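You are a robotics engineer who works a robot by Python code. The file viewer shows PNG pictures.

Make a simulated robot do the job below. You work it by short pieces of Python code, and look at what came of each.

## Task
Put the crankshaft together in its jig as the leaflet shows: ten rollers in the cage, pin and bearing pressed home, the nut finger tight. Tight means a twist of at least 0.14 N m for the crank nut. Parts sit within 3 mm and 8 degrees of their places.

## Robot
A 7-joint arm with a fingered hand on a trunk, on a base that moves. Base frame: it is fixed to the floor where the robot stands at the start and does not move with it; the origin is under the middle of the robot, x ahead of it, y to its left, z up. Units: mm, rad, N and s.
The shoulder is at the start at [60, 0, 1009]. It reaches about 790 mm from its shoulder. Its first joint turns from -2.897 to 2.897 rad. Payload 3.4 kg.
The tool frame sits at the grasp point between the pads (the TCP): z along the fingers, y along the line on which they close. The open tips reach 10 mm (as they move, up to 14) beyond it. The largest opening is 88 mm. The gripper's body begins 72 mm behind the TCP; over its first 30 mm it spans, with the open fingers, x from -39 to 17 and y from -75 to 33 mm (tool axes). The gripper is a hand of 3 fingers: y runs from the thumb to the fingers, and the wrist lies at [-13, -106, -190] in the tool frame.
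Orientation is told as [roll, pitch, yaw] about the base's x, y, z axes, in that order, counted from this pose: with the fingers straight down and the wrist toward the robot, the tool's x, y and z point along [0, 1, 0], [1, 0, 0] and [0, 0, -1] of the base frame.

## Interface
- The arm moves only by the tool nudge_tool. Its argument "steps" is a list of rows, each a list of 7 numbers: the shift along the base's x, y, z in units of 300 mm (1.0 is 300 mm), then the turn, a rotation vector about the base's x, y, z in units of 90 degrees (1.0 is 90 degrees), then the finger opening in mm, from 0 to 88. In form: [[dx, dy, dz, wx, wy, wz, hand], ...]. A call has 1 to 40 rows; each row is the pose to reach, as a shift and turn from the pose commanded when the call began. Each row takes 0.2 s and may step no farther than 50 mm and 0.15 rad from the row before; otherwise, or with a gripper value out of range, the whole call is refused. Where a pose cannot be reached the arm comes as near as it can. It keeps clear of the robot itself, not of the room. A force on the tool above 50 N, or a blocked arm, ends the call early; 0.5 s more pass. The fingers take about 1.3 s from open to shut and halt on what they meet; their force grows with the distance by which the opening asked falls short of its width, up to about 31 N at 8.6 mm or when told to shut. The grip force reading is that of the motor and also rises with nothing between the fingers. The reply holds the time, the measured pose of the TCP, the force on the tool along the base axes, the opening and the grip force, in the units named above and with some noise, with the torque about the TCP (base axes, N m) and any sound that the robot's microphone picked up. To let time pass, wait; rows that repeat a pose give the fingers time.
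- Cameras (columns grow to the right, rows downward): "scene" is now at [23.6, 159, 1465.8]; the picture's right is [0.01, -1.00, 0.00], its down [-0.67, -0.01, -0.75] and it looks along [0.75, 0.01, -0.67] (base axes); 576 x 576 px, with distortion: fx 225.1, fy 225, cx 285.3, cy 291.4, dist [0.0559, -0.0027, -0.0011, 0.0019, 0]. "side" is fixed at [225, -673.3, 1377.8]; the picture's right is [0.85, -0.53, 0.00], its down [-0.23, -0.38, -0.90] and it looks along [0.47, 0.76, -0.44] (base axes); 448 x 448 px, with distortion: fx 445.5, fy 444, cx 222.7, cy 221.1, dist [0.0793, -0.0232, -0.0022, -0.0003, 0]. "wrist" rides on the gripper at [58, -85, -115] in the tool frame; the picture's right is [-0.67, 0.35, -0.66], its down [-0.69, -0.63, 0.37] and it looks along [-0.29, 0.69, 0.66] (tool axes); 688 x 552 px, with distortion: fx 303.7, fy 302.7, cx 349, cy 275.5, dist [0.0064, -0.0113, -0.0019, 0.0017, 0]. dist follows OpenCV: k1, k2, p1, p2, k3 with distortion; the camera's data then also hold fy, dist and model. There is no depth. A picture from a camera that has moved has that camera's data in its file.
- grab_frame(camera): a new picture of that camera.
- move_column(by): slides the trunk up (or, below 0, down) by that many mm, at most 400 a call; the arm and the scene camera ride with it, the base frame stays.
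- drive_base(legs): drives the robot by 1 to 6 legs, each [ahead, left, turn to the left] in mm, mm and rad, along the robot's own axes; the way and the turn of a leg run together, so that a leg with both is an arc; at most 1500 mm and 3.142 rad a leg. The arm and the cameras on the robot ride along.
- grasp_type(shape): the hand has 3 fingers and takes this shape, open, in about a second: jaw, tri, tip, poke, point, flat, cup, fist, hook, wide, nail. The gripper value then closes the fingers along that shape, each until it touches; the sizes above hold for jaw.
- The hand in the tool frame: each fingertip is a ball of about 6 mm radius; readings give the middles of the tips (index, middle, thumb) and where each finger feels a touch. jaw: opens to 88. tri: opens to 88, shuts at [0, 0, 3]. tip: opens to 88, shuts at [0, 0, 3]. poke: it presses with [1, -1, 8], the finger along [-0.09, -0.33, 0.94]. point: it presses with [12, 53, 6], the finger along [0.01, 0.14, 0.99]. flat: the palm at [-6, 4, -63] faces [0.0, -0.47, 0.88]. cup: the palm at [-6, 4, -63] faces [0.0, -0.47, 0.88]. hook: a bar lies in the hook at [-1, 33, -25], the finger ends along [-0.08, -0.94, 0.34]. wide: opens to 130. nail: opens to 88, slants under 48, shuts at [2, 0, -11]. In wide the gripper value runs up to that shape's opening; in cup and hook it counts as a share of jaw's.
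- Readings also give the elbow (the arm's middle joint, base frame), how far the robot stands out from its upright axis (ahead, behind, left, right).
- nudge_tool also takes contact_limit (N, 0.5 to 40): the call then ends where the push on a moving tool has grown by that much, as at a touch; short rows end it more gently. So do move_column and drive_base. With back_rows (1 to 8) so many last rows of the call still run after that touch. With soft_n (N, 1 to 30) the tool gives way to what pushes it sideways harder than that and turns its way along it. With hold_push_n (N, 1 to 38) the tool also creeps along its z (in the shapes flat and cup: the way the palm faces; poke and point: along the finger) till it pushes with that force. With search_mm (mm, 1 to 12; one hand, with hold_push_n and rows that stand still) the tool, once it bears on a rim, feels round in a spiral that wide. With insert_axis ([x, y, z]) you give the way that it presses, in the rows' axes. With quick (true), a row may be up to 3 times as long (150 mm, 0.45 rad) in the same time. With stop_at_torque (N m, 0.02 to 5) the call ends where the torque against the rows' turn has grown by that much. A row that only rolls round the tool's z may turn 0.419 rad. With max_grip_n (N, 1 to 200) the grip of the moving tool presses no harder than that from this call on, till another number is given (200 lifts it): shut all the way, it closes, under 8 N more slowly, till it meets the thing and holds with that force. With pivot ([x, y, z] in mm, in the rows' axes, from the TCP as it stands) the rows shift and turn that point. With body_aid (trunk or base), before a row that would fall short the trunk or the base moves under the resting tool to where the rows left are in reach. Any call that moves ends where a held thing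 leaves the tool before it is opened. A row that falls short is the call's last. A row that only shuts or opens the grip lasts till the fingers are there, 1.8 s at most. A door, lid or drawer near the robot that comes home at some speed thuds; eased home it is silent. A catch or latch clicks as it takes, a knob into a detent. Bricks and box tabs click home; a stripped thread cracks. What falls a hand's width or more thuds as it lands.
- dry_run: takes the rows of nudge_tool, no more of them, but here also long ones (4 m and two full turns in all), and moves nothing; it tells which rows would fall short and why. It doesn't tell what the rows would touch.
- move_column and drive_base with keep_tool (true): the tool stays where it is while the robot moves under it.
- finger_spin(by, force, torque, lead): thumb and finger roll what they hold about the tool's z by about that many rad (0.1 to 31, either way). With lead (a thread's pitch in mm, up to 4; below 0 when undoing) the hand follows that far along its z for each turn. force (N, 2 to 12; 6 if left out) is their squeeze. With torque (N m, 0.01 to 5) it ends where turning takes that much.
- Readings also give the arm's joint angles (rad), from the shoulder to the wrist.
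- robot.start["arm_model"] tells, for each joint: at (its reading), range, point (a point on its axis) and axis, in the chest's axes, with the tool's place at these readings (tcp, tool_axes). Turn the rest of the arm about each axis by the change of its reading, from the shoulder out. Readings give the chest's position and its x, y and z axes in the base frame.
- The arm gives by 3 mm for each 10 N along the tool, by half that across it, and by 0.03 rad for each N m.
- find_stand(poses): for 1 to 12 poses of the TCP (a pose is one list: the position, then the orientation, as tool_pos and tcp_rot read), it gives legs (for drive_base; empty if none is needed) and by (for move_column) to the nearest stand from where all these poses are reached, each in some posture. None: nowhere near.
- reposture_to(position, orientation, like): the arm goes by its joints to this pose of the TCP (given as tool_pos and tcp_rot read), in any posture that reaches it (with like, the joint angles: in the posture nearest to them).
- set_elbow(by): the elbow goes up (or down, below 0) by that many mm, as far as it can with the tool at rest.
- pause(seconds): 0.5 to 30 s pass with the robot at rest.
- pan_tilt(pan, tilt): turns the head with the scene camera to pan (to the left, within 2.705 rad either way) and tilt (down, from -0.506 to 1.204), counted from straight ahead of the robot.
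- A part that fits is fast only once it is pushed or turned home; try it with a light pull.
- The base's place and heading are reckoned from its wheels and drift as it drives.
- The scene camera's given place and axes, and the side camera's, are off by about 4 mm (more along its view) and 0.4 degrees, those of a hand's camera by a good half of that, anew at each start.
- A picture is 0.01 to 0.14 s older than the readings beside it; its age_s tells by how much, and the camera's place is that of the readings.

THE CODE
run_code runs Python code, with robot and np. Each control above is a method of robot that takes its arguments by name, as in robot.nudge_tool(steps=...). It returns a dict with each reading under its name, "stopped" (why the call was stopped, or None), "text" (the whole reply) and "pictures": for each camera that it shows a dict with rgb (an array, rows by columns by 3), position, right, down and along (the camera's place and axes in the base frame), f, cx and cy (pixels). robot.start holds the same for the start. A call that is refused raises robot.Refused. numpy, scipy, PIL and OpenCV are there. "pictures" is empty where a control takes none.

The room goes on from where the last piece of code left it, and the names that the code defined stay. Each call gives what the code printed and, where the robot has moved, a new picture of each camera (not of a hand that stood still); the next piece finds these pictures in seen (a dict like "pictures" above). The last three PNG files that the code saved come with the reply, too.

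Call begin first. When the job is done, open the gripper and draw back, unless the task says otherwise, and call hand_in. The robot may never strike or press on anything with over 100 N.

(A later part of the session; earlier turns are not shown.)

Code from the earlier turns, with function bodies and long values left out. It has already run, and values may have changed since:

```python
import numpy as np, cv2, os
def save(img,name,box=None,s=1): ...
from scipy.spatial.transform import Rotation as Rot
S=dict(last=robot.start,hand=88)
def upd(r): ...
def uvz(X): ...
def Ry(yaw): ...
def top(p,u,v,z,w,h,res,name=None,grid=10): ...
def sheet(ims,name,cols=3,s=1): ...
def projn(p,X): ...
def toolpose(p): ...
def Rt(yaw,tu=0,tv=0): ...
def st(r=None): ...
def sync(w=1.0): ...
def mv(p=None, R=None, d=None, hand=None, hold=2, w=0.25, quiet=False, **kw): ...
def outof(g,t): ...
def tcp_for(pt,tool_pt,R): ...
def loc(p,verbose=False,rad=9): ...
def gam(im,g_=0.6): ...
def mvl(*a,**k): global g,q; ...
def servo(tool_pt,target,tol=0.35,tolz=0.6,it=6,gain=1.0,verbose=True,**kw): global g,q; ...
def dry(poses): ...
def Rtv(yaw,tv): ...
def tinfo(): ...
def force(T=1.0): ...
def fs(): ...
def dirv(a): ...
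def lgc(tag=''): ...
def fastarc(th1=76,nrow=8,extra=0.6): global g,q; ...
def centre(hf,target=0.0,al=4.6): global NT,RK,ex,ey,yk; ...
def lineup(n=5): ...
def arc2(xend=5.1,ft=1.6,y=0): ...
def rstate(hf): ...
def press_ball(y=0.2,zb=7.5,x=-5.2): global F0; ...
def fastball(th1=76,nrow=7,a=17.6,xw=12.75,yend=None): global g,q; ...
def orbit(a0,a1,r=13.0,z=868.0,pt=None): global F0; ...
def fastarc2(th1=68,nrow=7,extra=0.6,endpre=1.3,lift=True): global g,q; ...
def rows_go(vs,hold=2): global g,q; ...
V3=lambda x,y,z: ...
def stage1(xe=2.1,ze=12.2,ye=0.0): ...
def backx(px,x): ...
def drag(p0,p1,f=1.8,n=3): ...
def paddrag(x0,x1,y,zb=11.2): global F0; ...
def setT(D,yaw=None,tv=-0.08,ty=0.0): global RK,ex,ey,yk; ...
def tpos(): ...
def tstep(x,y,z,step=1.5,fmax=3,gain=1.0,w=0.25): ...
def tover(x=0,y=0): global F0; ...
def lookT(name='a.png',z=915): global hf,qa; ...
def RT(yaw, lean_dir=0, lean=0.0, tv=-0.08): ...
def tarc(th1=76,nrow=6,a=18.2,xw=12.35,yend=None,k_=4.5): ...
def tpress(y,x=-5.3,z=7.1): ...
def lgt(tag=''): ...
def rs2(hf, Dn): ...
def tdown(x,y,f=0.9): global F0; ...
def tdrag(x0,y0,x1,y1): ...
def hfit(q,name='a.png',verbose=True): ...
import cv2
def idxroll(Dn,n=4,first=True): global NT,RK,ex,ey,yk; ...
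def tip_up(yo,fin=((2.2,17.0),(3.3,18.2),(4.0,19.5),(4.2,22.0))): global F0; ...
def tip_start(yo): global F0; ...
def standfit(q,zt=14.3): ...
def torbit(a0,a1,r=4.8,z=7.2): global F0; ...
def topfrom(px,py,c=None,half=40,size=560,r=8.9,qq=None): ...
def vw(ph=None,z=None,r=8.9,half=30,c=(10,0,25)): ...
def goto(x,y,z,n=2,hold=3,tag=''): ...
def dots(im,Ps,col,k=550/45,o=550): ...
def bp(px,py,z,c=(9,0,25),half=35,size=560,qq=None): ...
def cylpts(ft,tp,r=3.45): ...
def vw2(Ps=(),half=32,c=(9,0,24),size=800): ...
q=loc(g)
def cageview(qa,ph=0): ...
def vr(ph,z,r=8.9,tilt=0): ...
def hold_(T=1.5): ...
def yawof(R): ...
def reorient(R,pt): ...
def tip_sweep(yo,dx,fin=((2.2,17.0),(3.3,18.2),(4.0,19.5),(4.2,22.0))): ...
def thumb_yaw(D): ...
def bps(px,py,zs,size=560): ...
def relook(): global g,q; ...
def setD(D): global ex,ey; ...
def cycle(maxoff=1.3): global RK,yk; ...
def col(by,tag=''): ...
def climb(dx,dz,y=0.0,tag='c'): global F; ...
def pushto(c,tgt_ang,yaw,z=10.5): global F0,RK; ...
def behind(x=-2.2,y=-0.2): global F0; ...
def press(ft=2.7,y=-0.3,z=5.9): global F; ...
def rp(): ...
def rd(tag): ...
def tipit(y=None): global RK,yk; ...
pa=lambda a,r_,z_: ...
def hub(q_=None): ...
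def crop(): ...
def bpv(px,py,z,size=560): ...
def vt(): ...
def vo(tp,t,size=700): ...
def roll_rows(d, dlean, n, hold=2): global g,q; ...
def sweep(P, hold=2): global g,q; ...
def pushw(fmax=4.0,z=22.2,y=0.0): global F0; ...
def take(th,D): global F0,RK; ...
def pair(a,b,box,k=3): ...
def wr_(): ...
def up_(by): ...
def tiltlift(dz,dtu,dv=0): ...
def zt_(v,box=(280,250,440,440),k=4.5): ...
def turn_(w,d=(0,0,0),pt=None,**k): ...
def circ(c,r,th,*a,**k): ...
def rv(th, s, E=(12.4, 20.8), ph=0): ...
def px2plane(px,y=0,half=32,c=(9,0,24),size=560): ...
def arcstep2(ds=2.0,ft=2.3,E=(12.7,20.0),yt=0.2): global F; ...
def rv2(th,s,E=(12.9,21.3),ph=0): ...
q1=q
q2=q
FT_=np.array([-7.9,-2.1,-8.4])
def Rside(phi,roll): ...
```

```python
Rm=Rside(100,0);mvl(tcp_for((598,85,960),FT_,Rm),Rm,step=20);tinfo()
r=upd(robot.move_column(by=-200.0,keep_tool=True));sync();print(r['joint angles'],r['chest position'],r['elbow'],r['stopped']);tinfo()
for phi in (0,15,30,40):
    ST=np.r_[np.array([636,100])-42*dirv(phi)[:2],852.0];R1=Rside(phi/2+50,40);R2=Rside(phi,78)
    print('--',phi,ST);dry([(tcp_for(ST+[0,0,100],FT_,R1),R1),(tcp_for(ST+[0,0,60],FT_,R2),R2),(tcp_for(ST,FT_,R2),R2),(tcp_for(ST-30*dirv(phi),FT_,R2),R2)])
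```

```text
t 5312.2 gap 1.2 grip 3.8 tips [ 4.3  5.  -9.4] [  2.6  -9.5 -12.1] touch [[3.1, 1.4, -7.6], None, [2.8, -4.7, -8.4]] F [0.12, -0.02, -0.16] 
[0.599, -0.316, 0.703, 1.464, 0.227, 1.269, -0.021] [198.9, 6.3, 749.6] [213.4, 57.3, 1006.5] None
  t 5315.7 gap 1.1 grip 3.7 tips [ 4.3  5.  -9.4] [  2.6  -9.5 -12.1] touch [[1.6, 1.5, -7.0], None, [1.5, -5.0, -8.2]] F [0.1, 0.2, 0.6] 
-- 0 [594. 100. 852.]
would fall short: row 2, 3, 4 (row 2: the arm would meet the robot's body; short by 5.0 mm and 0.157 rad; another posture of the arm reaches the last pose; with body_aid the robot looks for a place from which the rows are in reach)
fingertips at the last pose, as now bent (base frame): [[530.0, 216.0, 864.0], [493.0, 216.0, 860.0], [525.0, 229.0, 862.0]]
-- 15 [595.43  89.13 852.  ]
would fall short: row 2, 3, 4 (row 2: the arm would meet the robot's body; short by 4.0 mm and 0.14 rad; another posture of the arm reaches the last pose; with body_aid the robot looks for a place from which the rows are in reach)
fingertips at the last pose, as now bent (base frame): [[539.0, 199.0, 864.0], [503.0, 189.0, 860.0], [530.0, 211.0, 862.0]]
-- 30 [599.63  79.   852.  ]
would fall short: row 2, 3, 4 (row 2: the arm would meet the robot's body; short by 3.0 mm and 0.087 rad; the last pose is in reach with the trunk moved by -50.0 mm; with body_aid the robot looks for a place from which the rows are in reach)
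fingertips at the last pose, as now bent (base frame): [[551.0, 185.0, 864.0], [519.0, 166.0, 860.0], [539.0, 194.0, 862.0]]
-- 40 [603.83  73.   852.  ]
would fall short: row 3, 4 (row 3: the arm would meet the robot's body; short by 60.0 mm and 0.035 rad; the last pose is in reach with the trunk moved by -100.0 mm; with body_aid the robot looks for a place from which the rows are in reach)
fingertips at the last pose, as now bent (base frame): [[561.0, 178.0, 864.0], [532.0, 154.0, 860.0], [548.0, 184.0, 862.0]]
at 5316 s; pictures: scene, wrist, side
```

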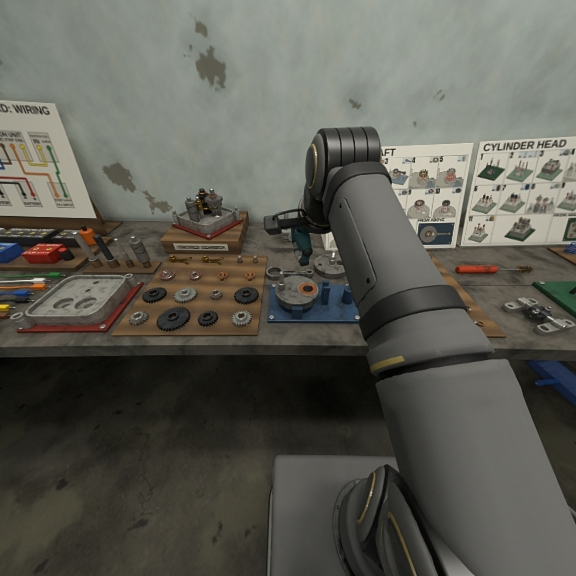

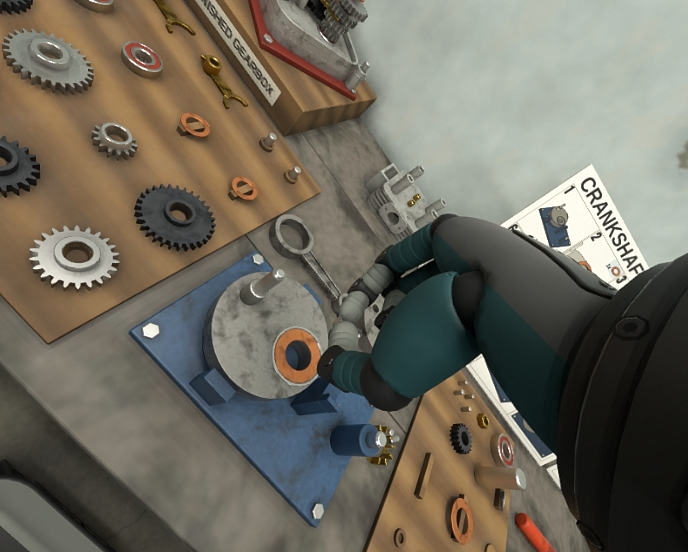

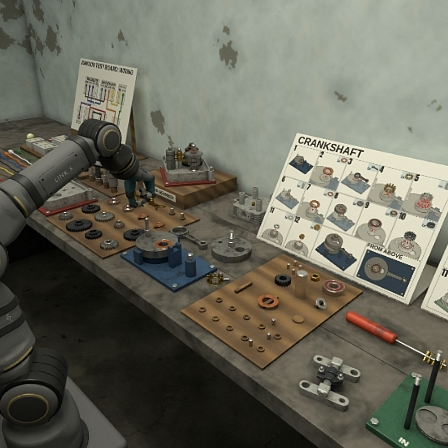

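```python
r=upd(robot.move_column(by=80.0,keep_tool=True));sync()
ST=np.array([750.6,-255.1,863.0])
for phi in (0,20,40,60):
    R1=Rside(phi/2+50,40);R2=Rside(phi,80)
    print('--',phi);dry([(tcp_for(ST+[-30,100,110],FT_,S['cR']),S['cR']),(tcp_for(ST+[0,0,100],FT_,R1),R1),(tcp_for(ST+[0,0,60],FT_,R2),R2),(tcp_for(ST,FT_,R2),R2),(tcp_for(ST-30*dirv(phi),FT_,R2),R2)])
```

```text
-- 0
every row is in reach
fingertips at the last pose, as now bent (base frame): [[763.0, -96.0, 876.0], [726.0, -97.0, 871.0], [758.0, -83.0, 874.0]]
-- 20
every row is in reach
fingertips at the last pose, as now bent (base frame): [[769.0, -105.0, 876.0], [735.0, -118.0, 871.0], [760.0, -94.0, 874.0]]
-- 40
every row is in reach
fingertips at the last pose, as now bent (base frame): [[778.0, -111.0, 876.0], [750.0, -135.0, 871.0], [766.0, -104.0, 874.0]]
-- 60
every row is in reach
fingertips at the last pose, as now bent (base frame): [[788.0, -113.0, 876.0], [770.0, -145.0, 871.0], [774.0, -111.0, 874.0]]
at 5318 s; pictures: scene, wrist, side
```

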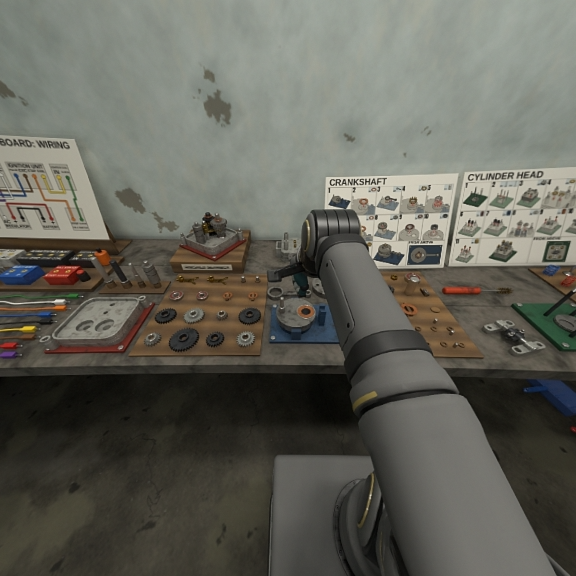

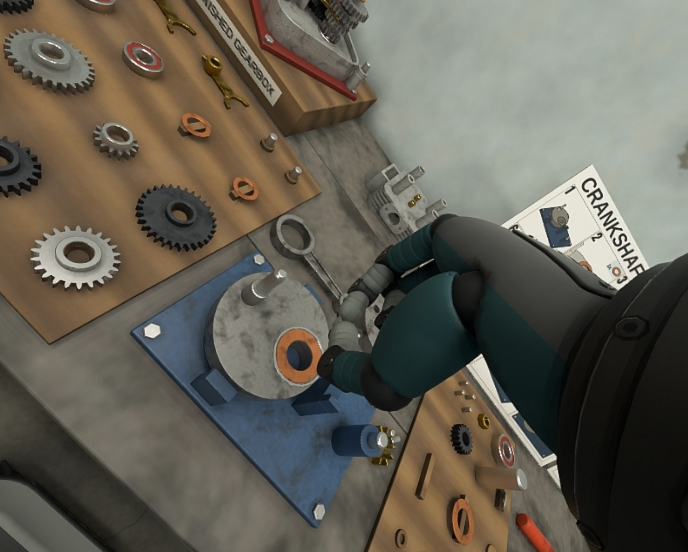

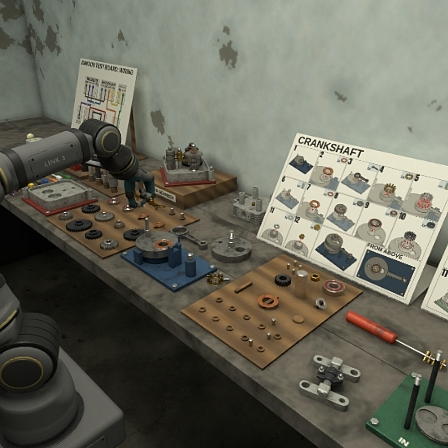

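```python
phi=40;R1=Rside(phi/2+50,40);R2=Rside(phi,80)
mv(tcp_for(ST+[-30,100,110],FT_,S['cR']),S['cR'],step=25,quiet=True);mv(tcp_for(ST+[0,0,110],FT_,R1),R1,step=20,astep=0.09,quiet=True);tinfo();print(S['last']['joint angles'],S['last']['elbow'])
g=mv(tcp_for(ST+[0,0,50],FT_,R2),R2,step=15,astep=0.08,quiet=True);tinfo();print(S['last']['joint angles'],S['last']['elbow'])
try: q=loc(g);print(q['nin'],q['sig'],outof(q,FT_),outof(g,FT_))
except Exception as e: print('loc',e);q=g
def toolcyl(v,a,b,box=(300,280,400,380),k=7):
    im=cv2.resize(gam(v['rgb'][box[1]:box[3],box[0]:box[2]],0.7),None,fx=k,fy=k,interpolation=cv2.INTER_CUBIC);tp0,tR0=toolpose(v);a=np.array(a,float);b=np.array(b,float);d=(b-a)/np.linalg.norm(b-a)
    e1=np.cross(d,[0.1,0.2,1]) if abs(d[2])<0.8 else np.cross(d,[1,0,0]);e1/=np.linalg.norm(e1);e2=np.cross(d,e1)
    for c in (a,b):
        for t in np.linspace(0,2*np.pi,20):
            p=projn(v,tp0+tR0@(c+3.45*(np.cos(t)*e1+np.sin(t)*e2)));cv2.circle(im,(int((p[0]-box[0]+.5)*k),int((p[1]-box[1]+.5)*k)),2,(255,0,0),-1)
    return im
sheet([toolcyl(q,(-7.9,-2.1,-8.4),(6.3,-2.1,-8.4)),toolcyl(q,(-7.9,-0.6,-8.4),(6.0,-3.0,-8.4))],'a.png',cols=2)
```

```text
t 5323.4 gap 1.1 grip 3.6 tips [ 4.3  5.  -9.4] [  2.6  -9.5 -12.1] touch [[1.5, 1.4, -6.3], None, [2.2, -5.3, -6.5]] F [0.63, 0.1, 0.42] 
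[0.852, 0.532, 0.286, 0.935, 0.637, 1.196, -0.129] [391.3, -67.0, 1037.6]
  t 5326.1 gap 0.9 grip 3.5 tips [ 4.3  5.  -9.4] [  2.6  -9.5 -12.1] touch [[0.6, 0.8, -5.7], None, [0.8, -5.2, -7.1]] F [-0.1, -0.49, -0.28] 
[1.23, 0.323, 0.592, 1.841, 1.847, 0.682, -0.792] [330.0, -63.9, 1068.0]
284 0.13723411201327276 [ 752.18 -254.62  911.79] [ 751.39 -255.33  910.54]
at 5326 s; pictures: scene, wrist, side, a.png
```

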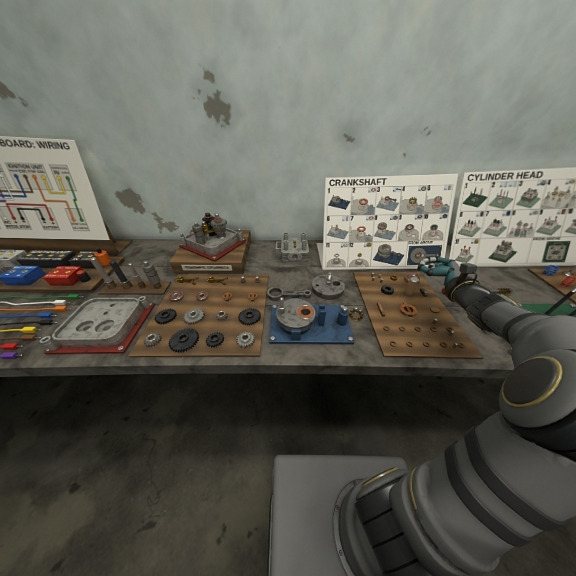

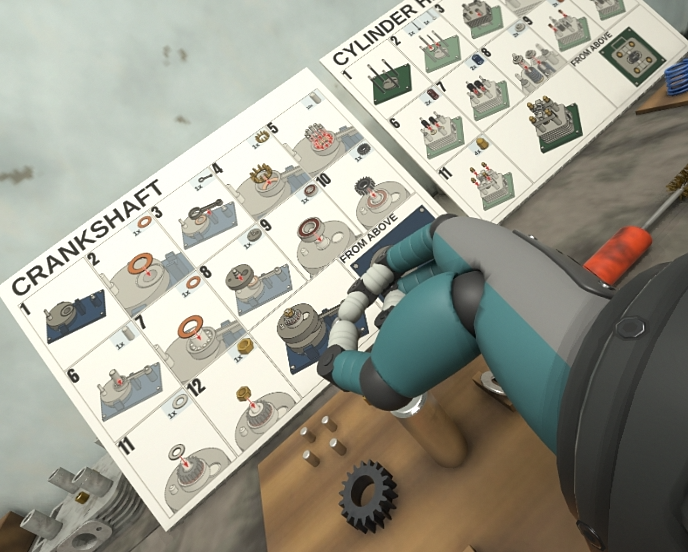

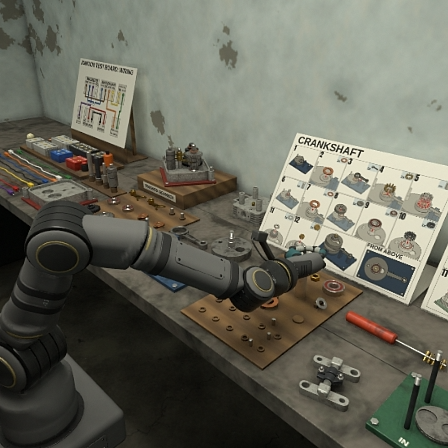

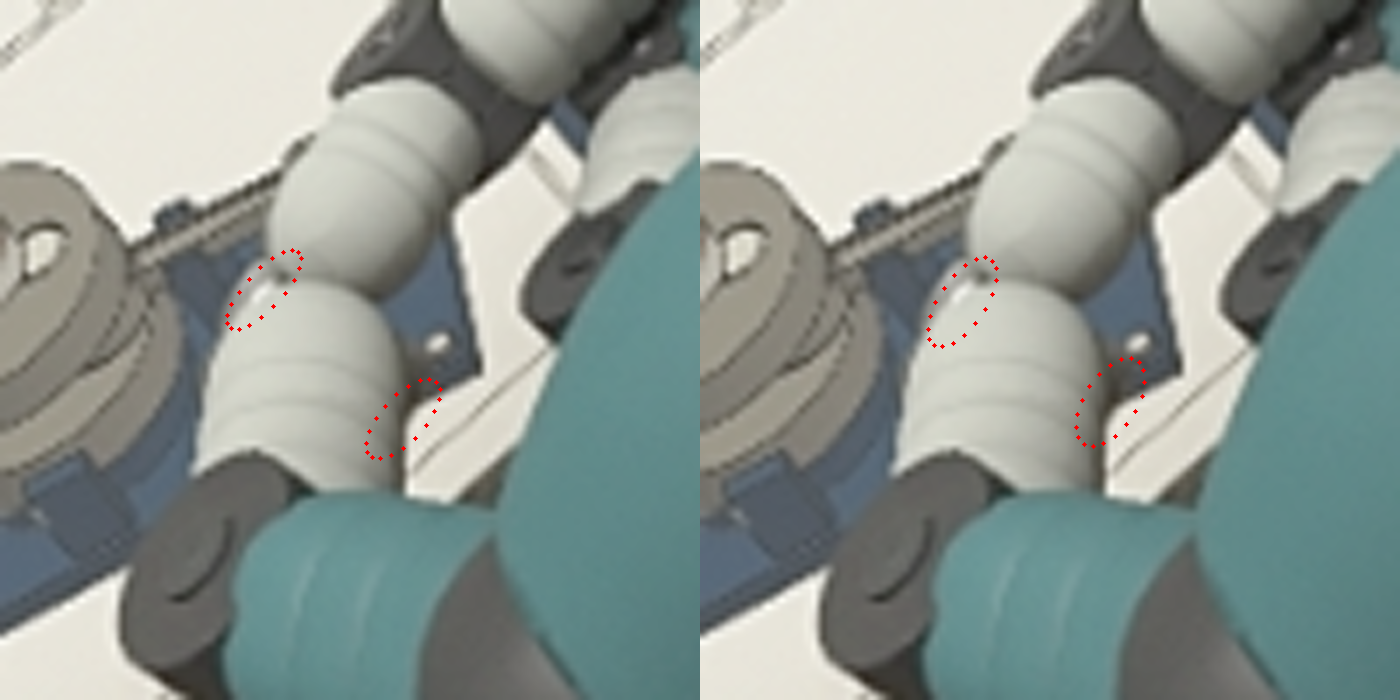

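```python
FT_=np.array([-7.7,-0.7,-6.6]);R3=Rside(phi,86)@Rot.from_rotvec([0,0,np.radians(8)]).as_matrix()
mvl(tcp_for(ST+[0,0,16],FT_,R3),R3,step=10,astep=0.06);print(q['nin'],q['sig']);servo(FT_,ST+[0,0,6],tol=1.0,tolz=1.0,it=2,contact_limit=2);F0=force(1.0);tinfo();q1=q
mvl(d=(0,0,862.6-outof(q,FT_)[2]),step=1.0,contact_limit=1.0,w=0);PP=FT_;wr_();tinfo()
sheet([toolcyl(v,FT_,(6.0,-3.0,-6.6),box=(290,270,430,410),k=5) for v in (q1,q)],'a.png',cols=2)
```

```text
312 0.1255742906431155
  err [-0.02 -1.35 -9.54] sig 0.13
  err [-1.32  0.41 -0.59] sig 0.13
  err [ 0.14  0.37 -0.07] sig 0.13
  t 5330.2 gap 0.9 grip 3.3 tips [ 4.3  5.  -9.4] [  2.6  -9.5 -12.1] touch [[1.6, 1.3, -6.5], None, [1.0, -5.5, -6.5]] F [-0.07, 0.51, -0.03] 
at [ 755.12 -251.99  872.61] cmd [ 755.31 -252.34  873.16] t 5332.1 gap 0.9 grip 3.3 tips [[4.3, 5.0, -9.4], [-6.9, -2.8, -44.5], [2.6, -9.5, -12.1]] touch [[0.5, 0.4, -5.1], None, [1.6, -5.3, -6.9]] F [0.3, 0.5, 0.1] T [0.03, 0.02, 0.02] stop stopped in row 7: the force on the tool changed by as much as was asked; the commanded pose now lies on the row's line, as far along as the tool got
F [-0.3 -0.4  0. ] T [0.01, -0.02, -0.06] p [ 750.1  -254.26  865.41] tips [3.0, 4.3, -10.0] [2.8, -9.4, -11.1]
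  t 5332.9 gap 0.4 grip 3.4 tips [  3.    4.3 -10. ] [  2.8  -9.4 -11.1] touch [[1.3, 0.4, -6.1], None, [0.4, -5.3, -5.7]] F [-0.22, 0.08, -0.02]
at 5333 s; pictures: scene, wrist, side, a.png
```

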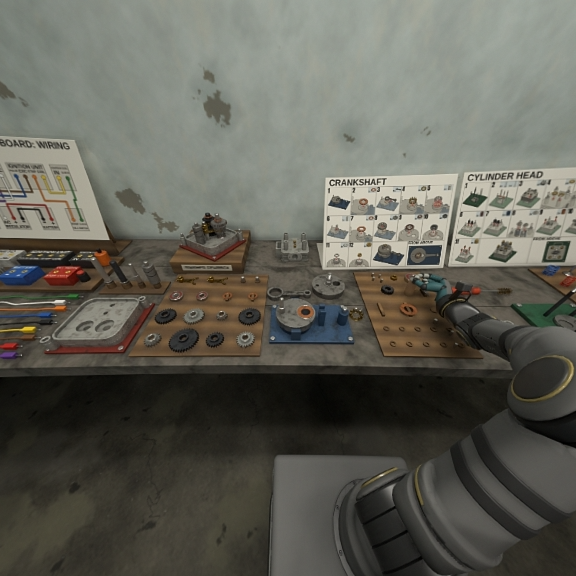

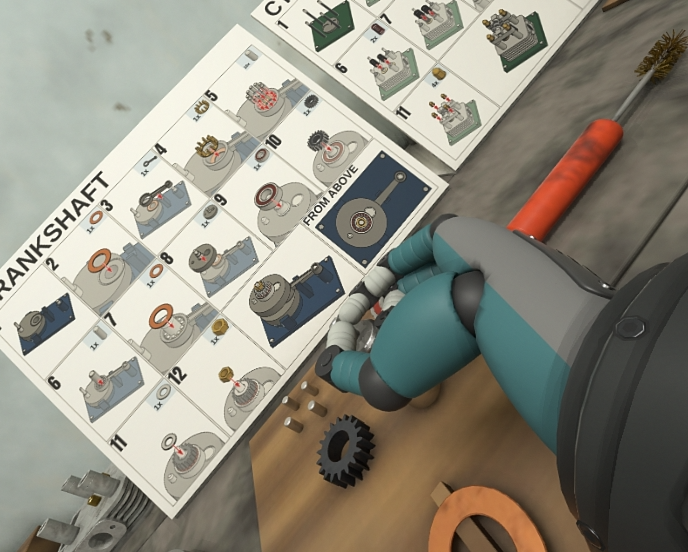

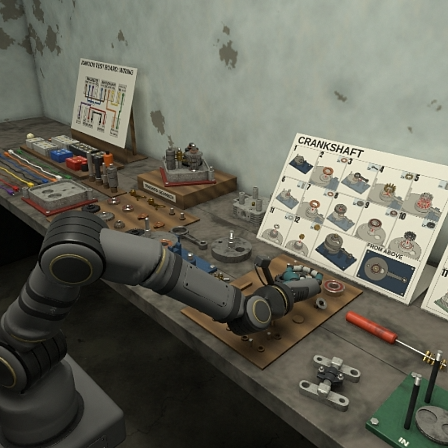

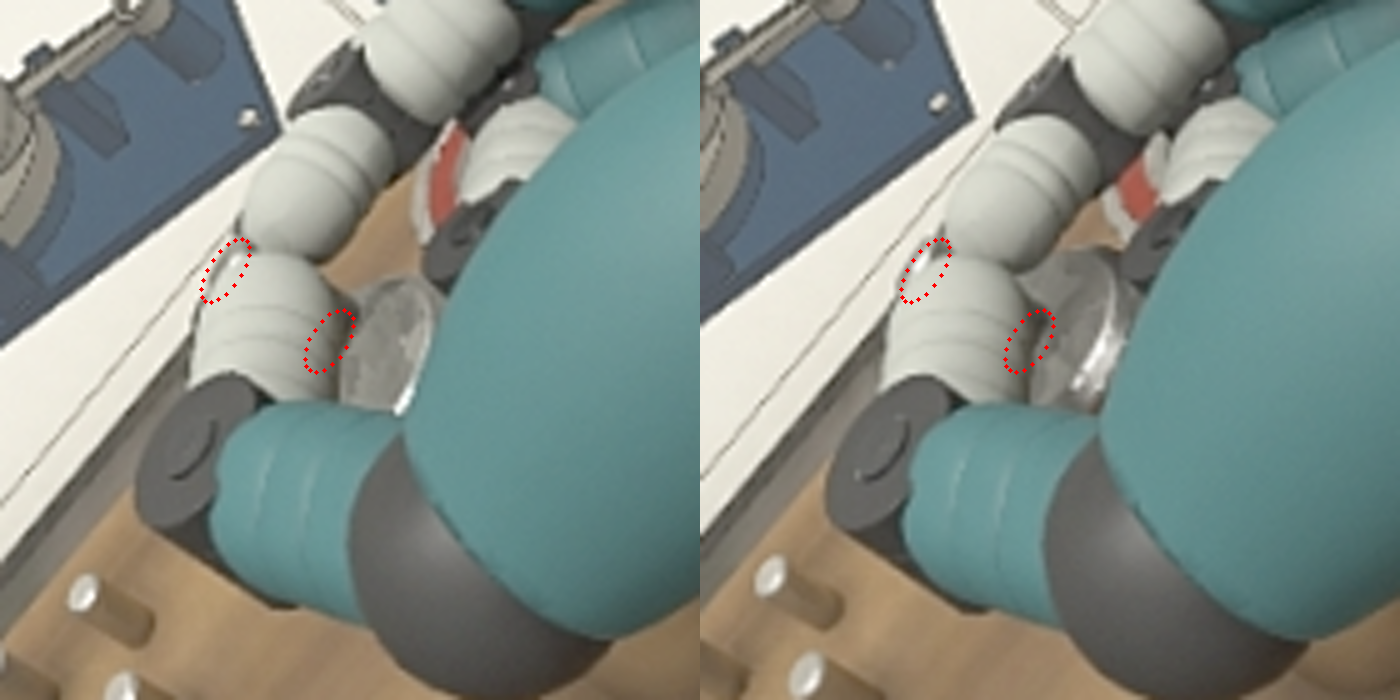

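```python
ims=[]
for k in range(4):
    up_(-0.6);F=fs()-F0;tinfo();ims.append(toolcyl(q,FT_,(6.0,-3.0,-6.6),box=(300,285,410,385),k=4))
    if F[2]>0.6: break
sheet(ims,'a.png',cols=4)
```

```text
F [-0.2 -0.7 -0.2] T [-0.04, 0.0, 0.02] p [ 750.15 -254.42  865.41] tips [3.0, 4.3, -10.0] [2.8, -9.4, -11.1]
  t 5334.1 gap 0.4 grip 3.6 tips [  3.    4.3 -10. ] [  2.8  -9.4 -11.1] touch [[0.8, 1.0, -6.6], None, [0.1, -6.4, -5.8]] F [-0.13, -0.14, -0.2] 
F [0.2 0.1 0.3] T [0.0, 0.02, 0.03] p [ 750.42 -255.16  864.42] tips [3.0, 4.3, -10.0] [2.8, -9.4, -11.1]
  t 5335.8 gap 0.1 grip 3.4 tips [  3.    4.3 -10. ] [  2.8  -9.4 -11.1] touch [[1.4, 0.7, -5.3], None, [0.4, -5.3, -5.9]] F [0.21, 0.63, 0.27] 
F [ 0.  -0.5  1.2] T [0.04, 0.0, -0.01] p [ 750.32 -255.17  864.61] tips [3.0, 4.3, -10.0] [2.6, -10.2, -11.3]
  t 5337.0 gap 0.1 grip 3.4 tips [  3.    4.3 -10. ] [  2.6 -10.2 -11.3] touch [[1.2, 0.7, -6.2], None, [0.6, -5.1, -6.9]] F [0.09, 0.02, 1.14]
at 5337 s; pictures: scene, wrist, side, a.png
```

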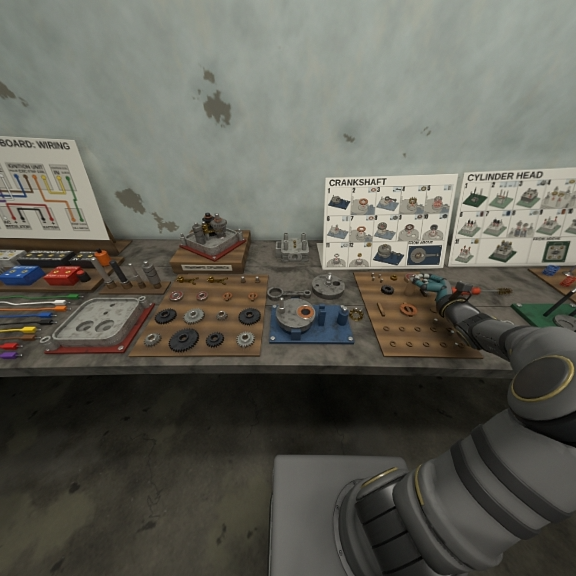

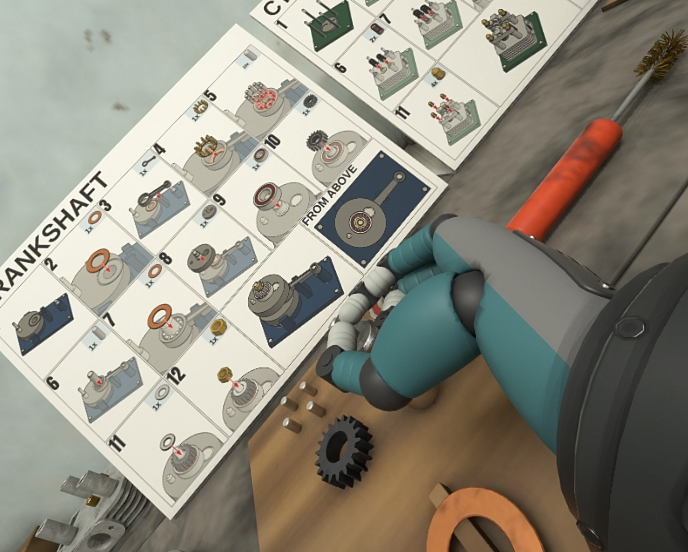

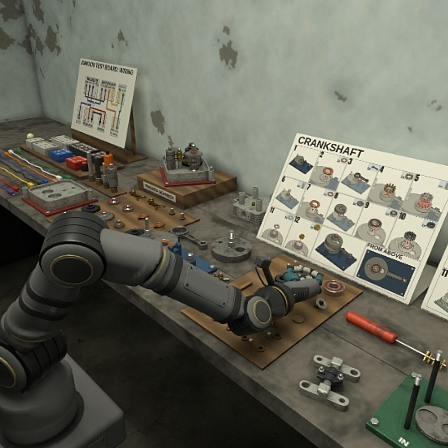

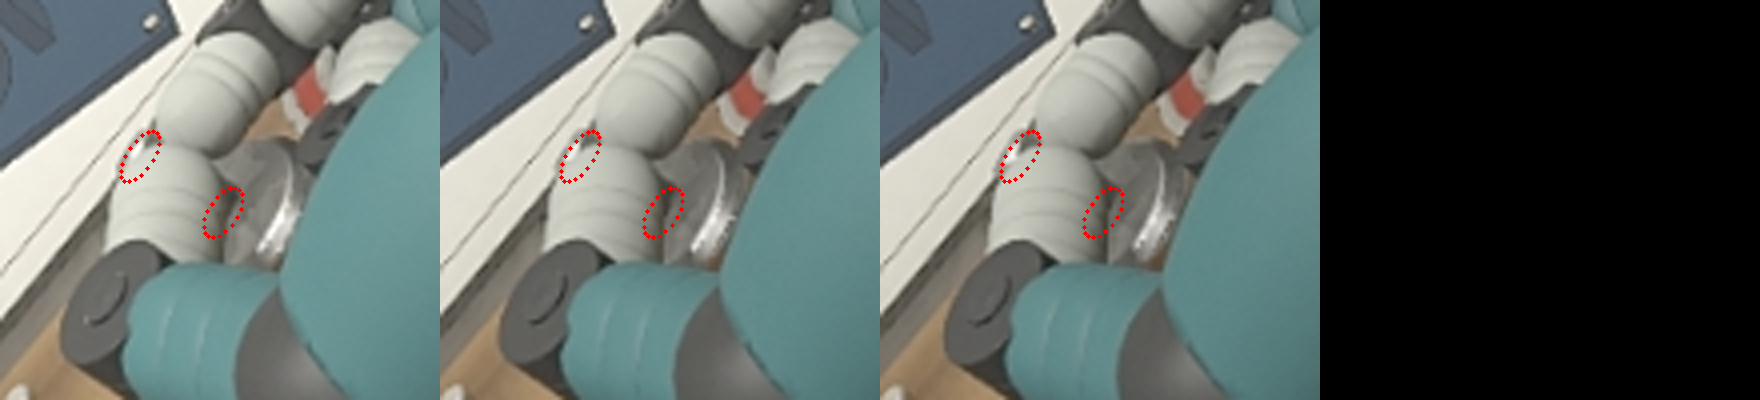

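```python
mvl(hand=11,hold=4);q1=q;mvl(hand=26,hold=3);q2=q
sheet([toolcyl(v,FT_,(6.0,-3.0,-6.6),box=(290,270,430,410),k=5) for v in (q1,q2)],'a.png',cols=2)
mvl(d=-14*dirv(phi)+[0,0,8],step=4);mvl(d=-10*dirv(phi)+[0,0,70],step=15)
```

```text
at 5344 s; pictures: scene, wrist, side, a.png
```

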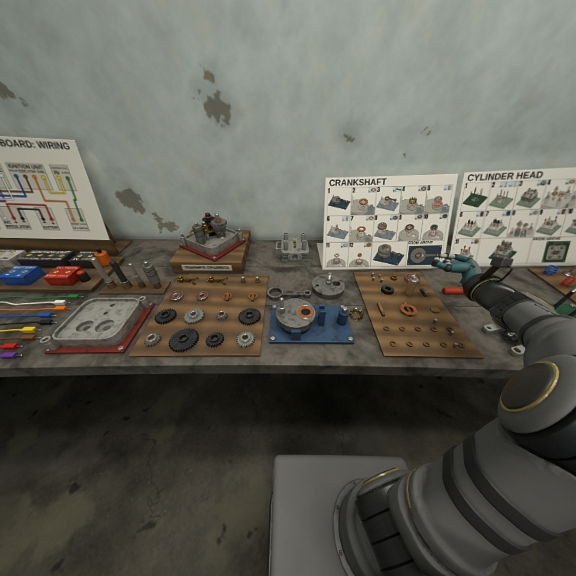

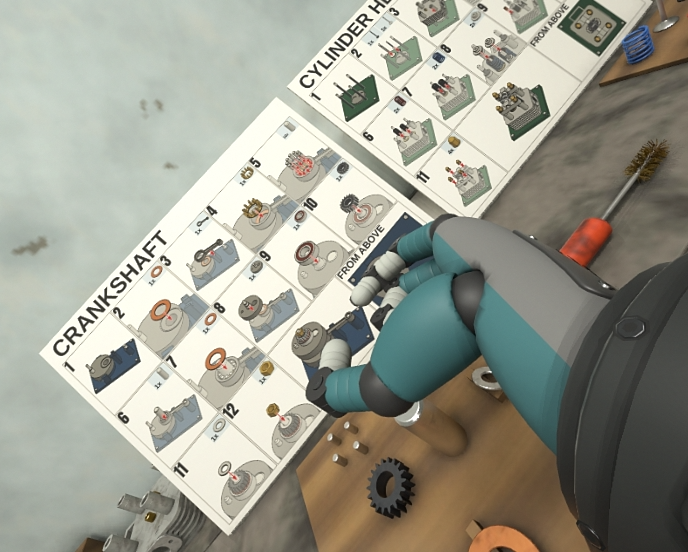

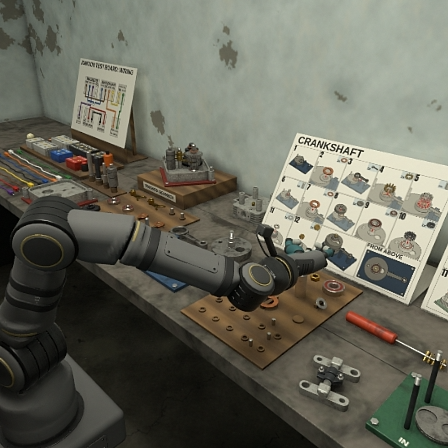

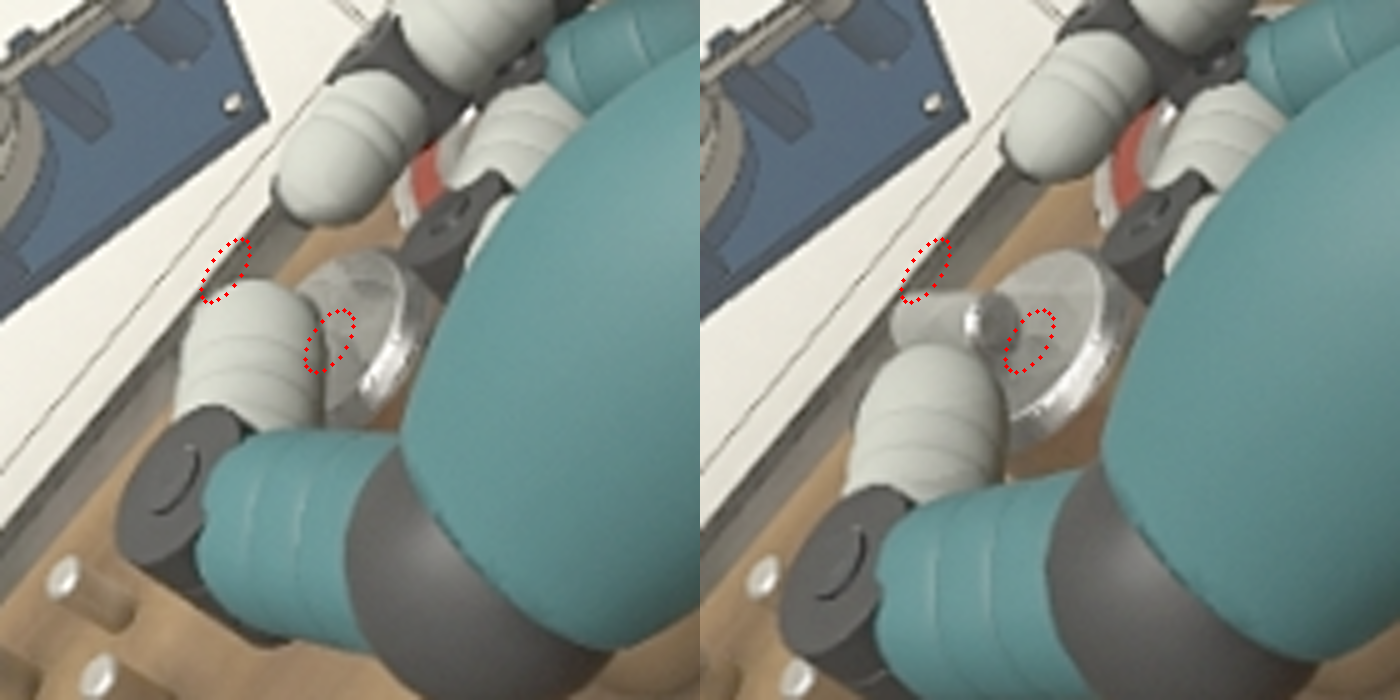

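```python
R1=Rside(70,40);mv(tcp_for(ST+[0,0,120],FT_,R1),R1,quiet=True,hand=18);R_=Rt(0,0,0);mvl((800,-300,940),R_);V1=q;print(S['last']['joint angles'],q['nin'])
mvl((770,-270,935));V2=q
sheet([gam(top(v,760,-255,z,90,90,7,grid=5),0.8) for v,z in((V1,867.5),(V2,867.5))],'a.png',cols=2)
```

```text
at [ 774.65 -267.65  963.13] cmd [ 774.66 -268.07  963.48] t 5347.2 gap 18.0 grip 0.1 tips [[1.5, 15.4, -9.1], [-6.1, -3.6, -39.0], [0.9, -15.8, -12.2]] touch None F [0.2, -0.1, 0.6] T [0.04, 0.01, 0.0] stop None
[0.681, 0.895, 0.297, 0.234, 0.302, 1.478, -0.168] 318
at 5348 s; pictures: scene, wrist, side, a.png
```

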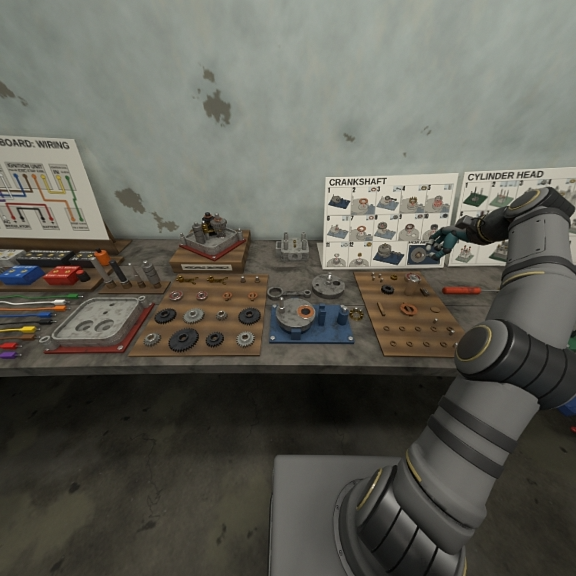

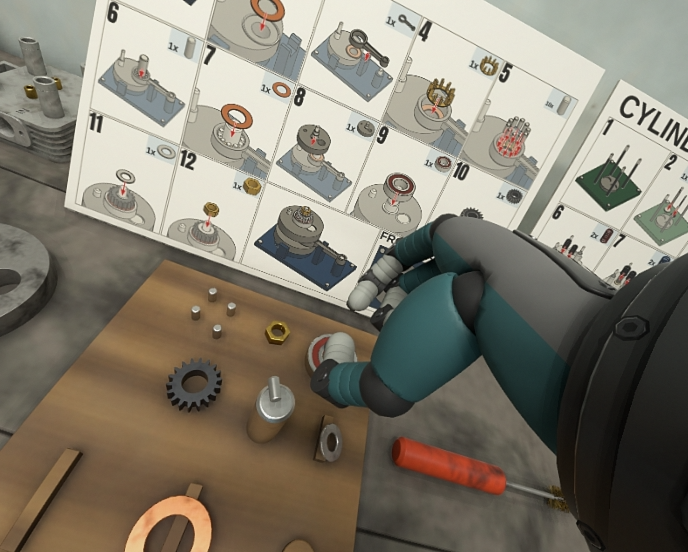

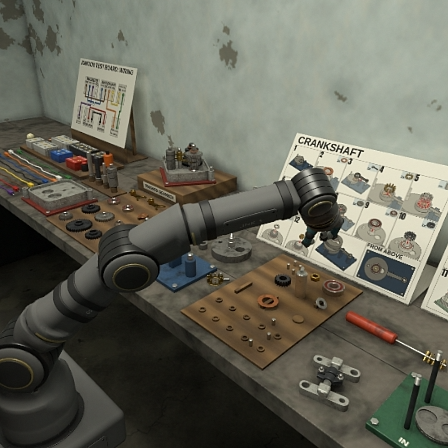

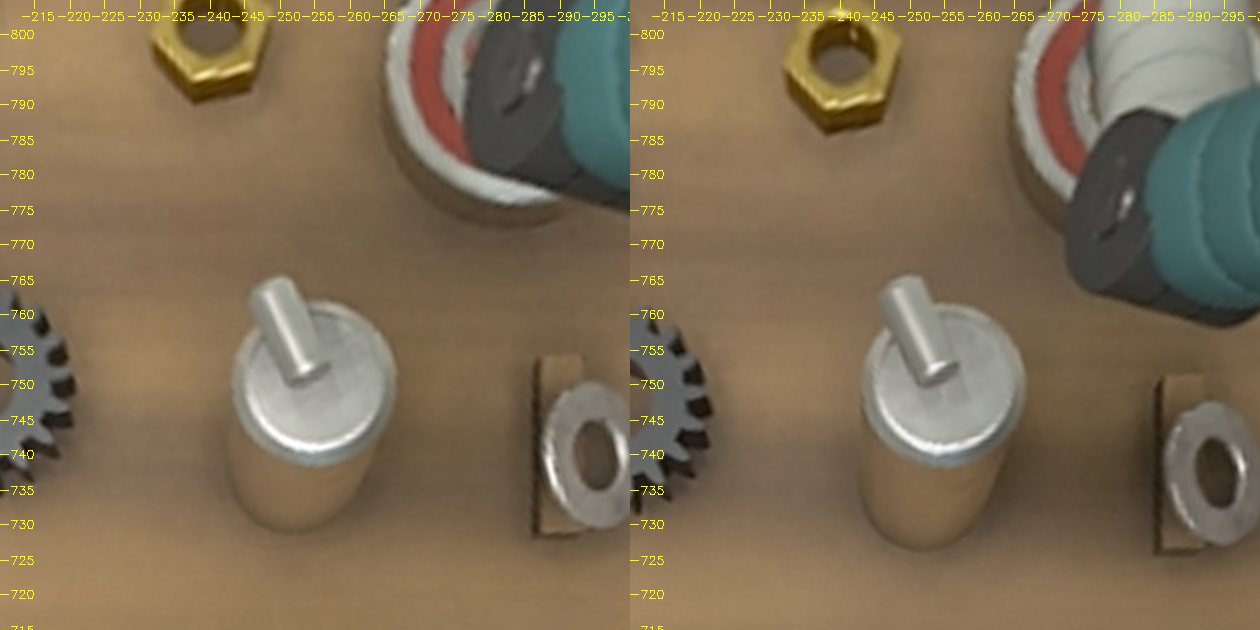

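```python
mvl(d=(-30,0,10));r=upd(robot.move_column(by=90.0,keep_tool=True));sync();print(r['joint angles'],r['elbow'])
LP=np.array([2.6,-0.8,-7.8]);PP=LP;RC=np.array([757.9,-251.15,867.7]);R_=Rtv(np.radians(-66),-0.04)
mvl(tcp_for(RC+[0,0,70],PP,R_),R_,hand=16);print(S['last']['joint angles'],q['nin'],q['sig']);mvl(d=RC+[0,0,14]-outof(q,PP),step=8);servo(PP,RC+[0,0,12],tol=0.7,tolz=1.5,it=3,verbose=False);F0=force(1.0)
mvl(d=RC+[0,0,1]-outof(q,PP),step=3,contact_limit=2);servo(PP,RC+[0,0,-0.4],tol=0.6,tolz=0.45,it=5,contact_limit=2);wr_();q1=q
save(zt_(q,(270,260,420,410),5),'a.png')
```

```text
[0.956, 0.508, 0.398, 1.265, 0.487, 0.955, -0.515] [379.0, -76.5, 1131.6]
[0.148, 0.469, -0.154, 1.278, -0.541, 1.002, 1.089] 79 0.3846104192900939
  err [ 1.03  0.39 -1.65] sig 0.46
at [ 754.84 -253.64  860.46] cmd [ 754.95 -253.86  860.6 ] t 5359.5 gap 16.6 grip 0.1 tips [[2.5, 13.4, -9.6], [-6.1, -3.6, -39.0], [2.6, -13.4, -12.8]] touch [None, None, [-0.8, -10.2, -4.6]] F [-0.21, -0.33, 1.56] T [0.06, 0.04, 0.05] stop stopped in row 3: the force on the tool changed by as much as was asked; the commanded pose now lies on the row's line, as far along as the tool got
STOP
F [-0.3  0.2  2.3] T [0.02, 0.02, 0.0] p [ 757.5  -251.19  868.29] tips [2.5, 13.4, -9.6] [2.6, -13.4, -12.8]
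at 5360 s; pictures: scene, wrist, side, a.png
```

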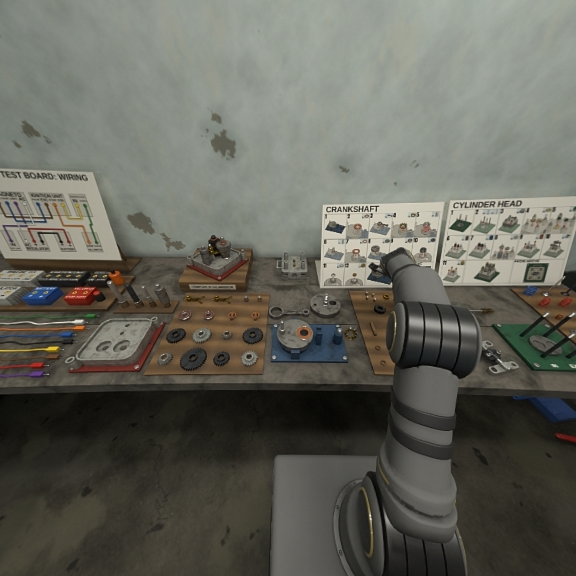

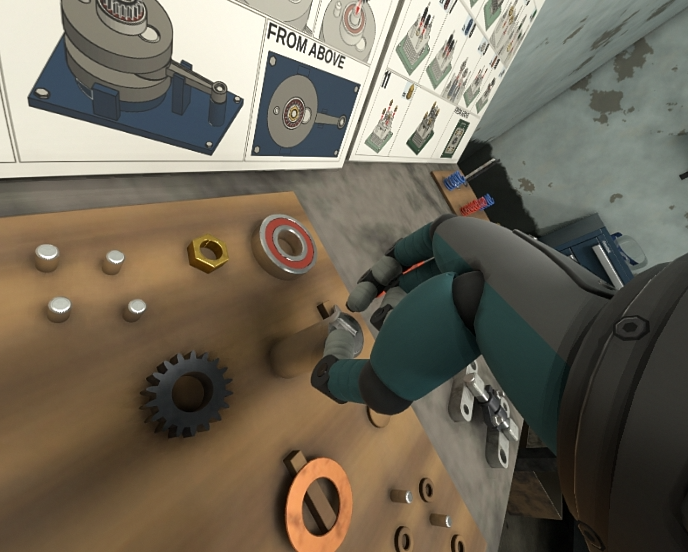

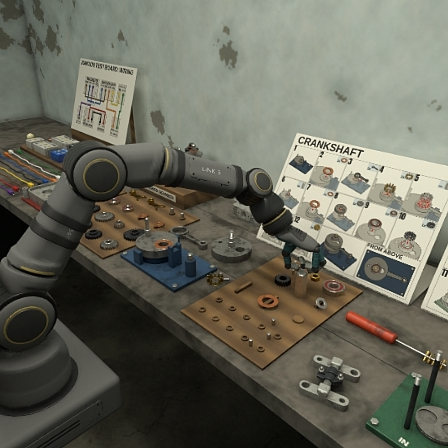

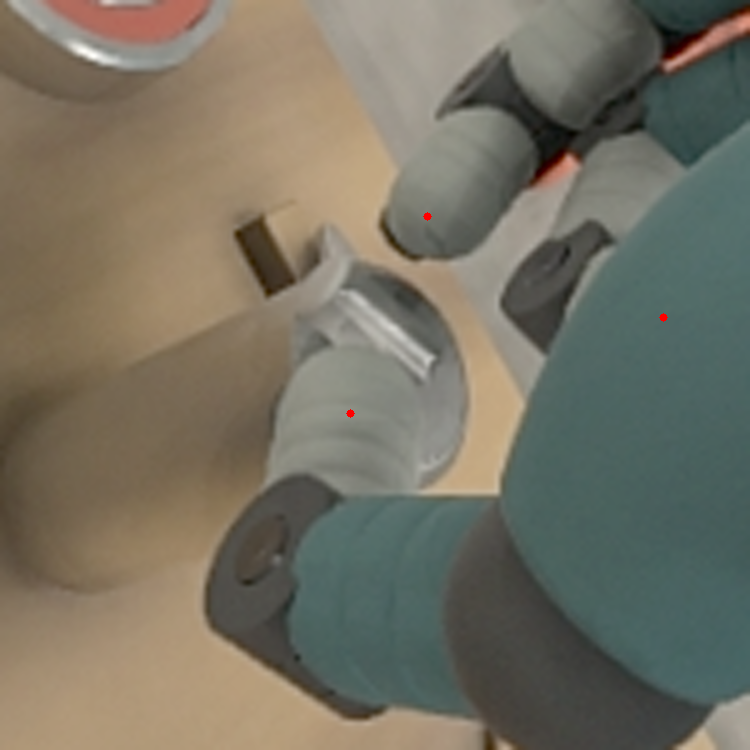

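```python
up_(0.9);zg=outof(q,PP)[2];mvl(hand=0,max_grip_n=3.0,hold=6);st();q1=q;up_(3);tinfo();q2=q
sheet([zt_(v,(280,270,410,400),5) for v in (q1,q2)],'a.png',cols=2)
```

```text
F [0.6 0.3 1. ] T [0.01, -0.03, 0.01] p [ 757.42 -251.83  868.18] tips [2.5, 13.4, -9.6] [0.8, -15.0, -11.7]
t 5363.7 gap 1.8 grip 3.1 tips [[2.2, 4.9, -10.0], [-6.7, -2.9, -43.7], [2.5, -9.4, -11.6]] touch [[2.2, 1.1, -8.7], None, [2.1, -6.3, -8.8]] F [-0.02, -0.07, 0.74] T [0.0, 0.02, 0.02] stop None
F [-0.1 -0.1 -0.2] T [0.01, -0.03, 0.04] p [ 757.98 -251.31  871.64] tips [2.2, 4.9, -10.0] [2.5, -9.4, -11.6]
  t 5365.3 gap 1.7 grip 2.8 tips [  2.2   4.9 -10. ] [  2.5  -9.4 -11.6] touch [[2.0, 1.4, -8.2], None, [2.5, -4.8, -8.8]] F [-0.1, -0.04, -0.21]
at 5365 s; pictures: scene, wrist, side, a.png
```

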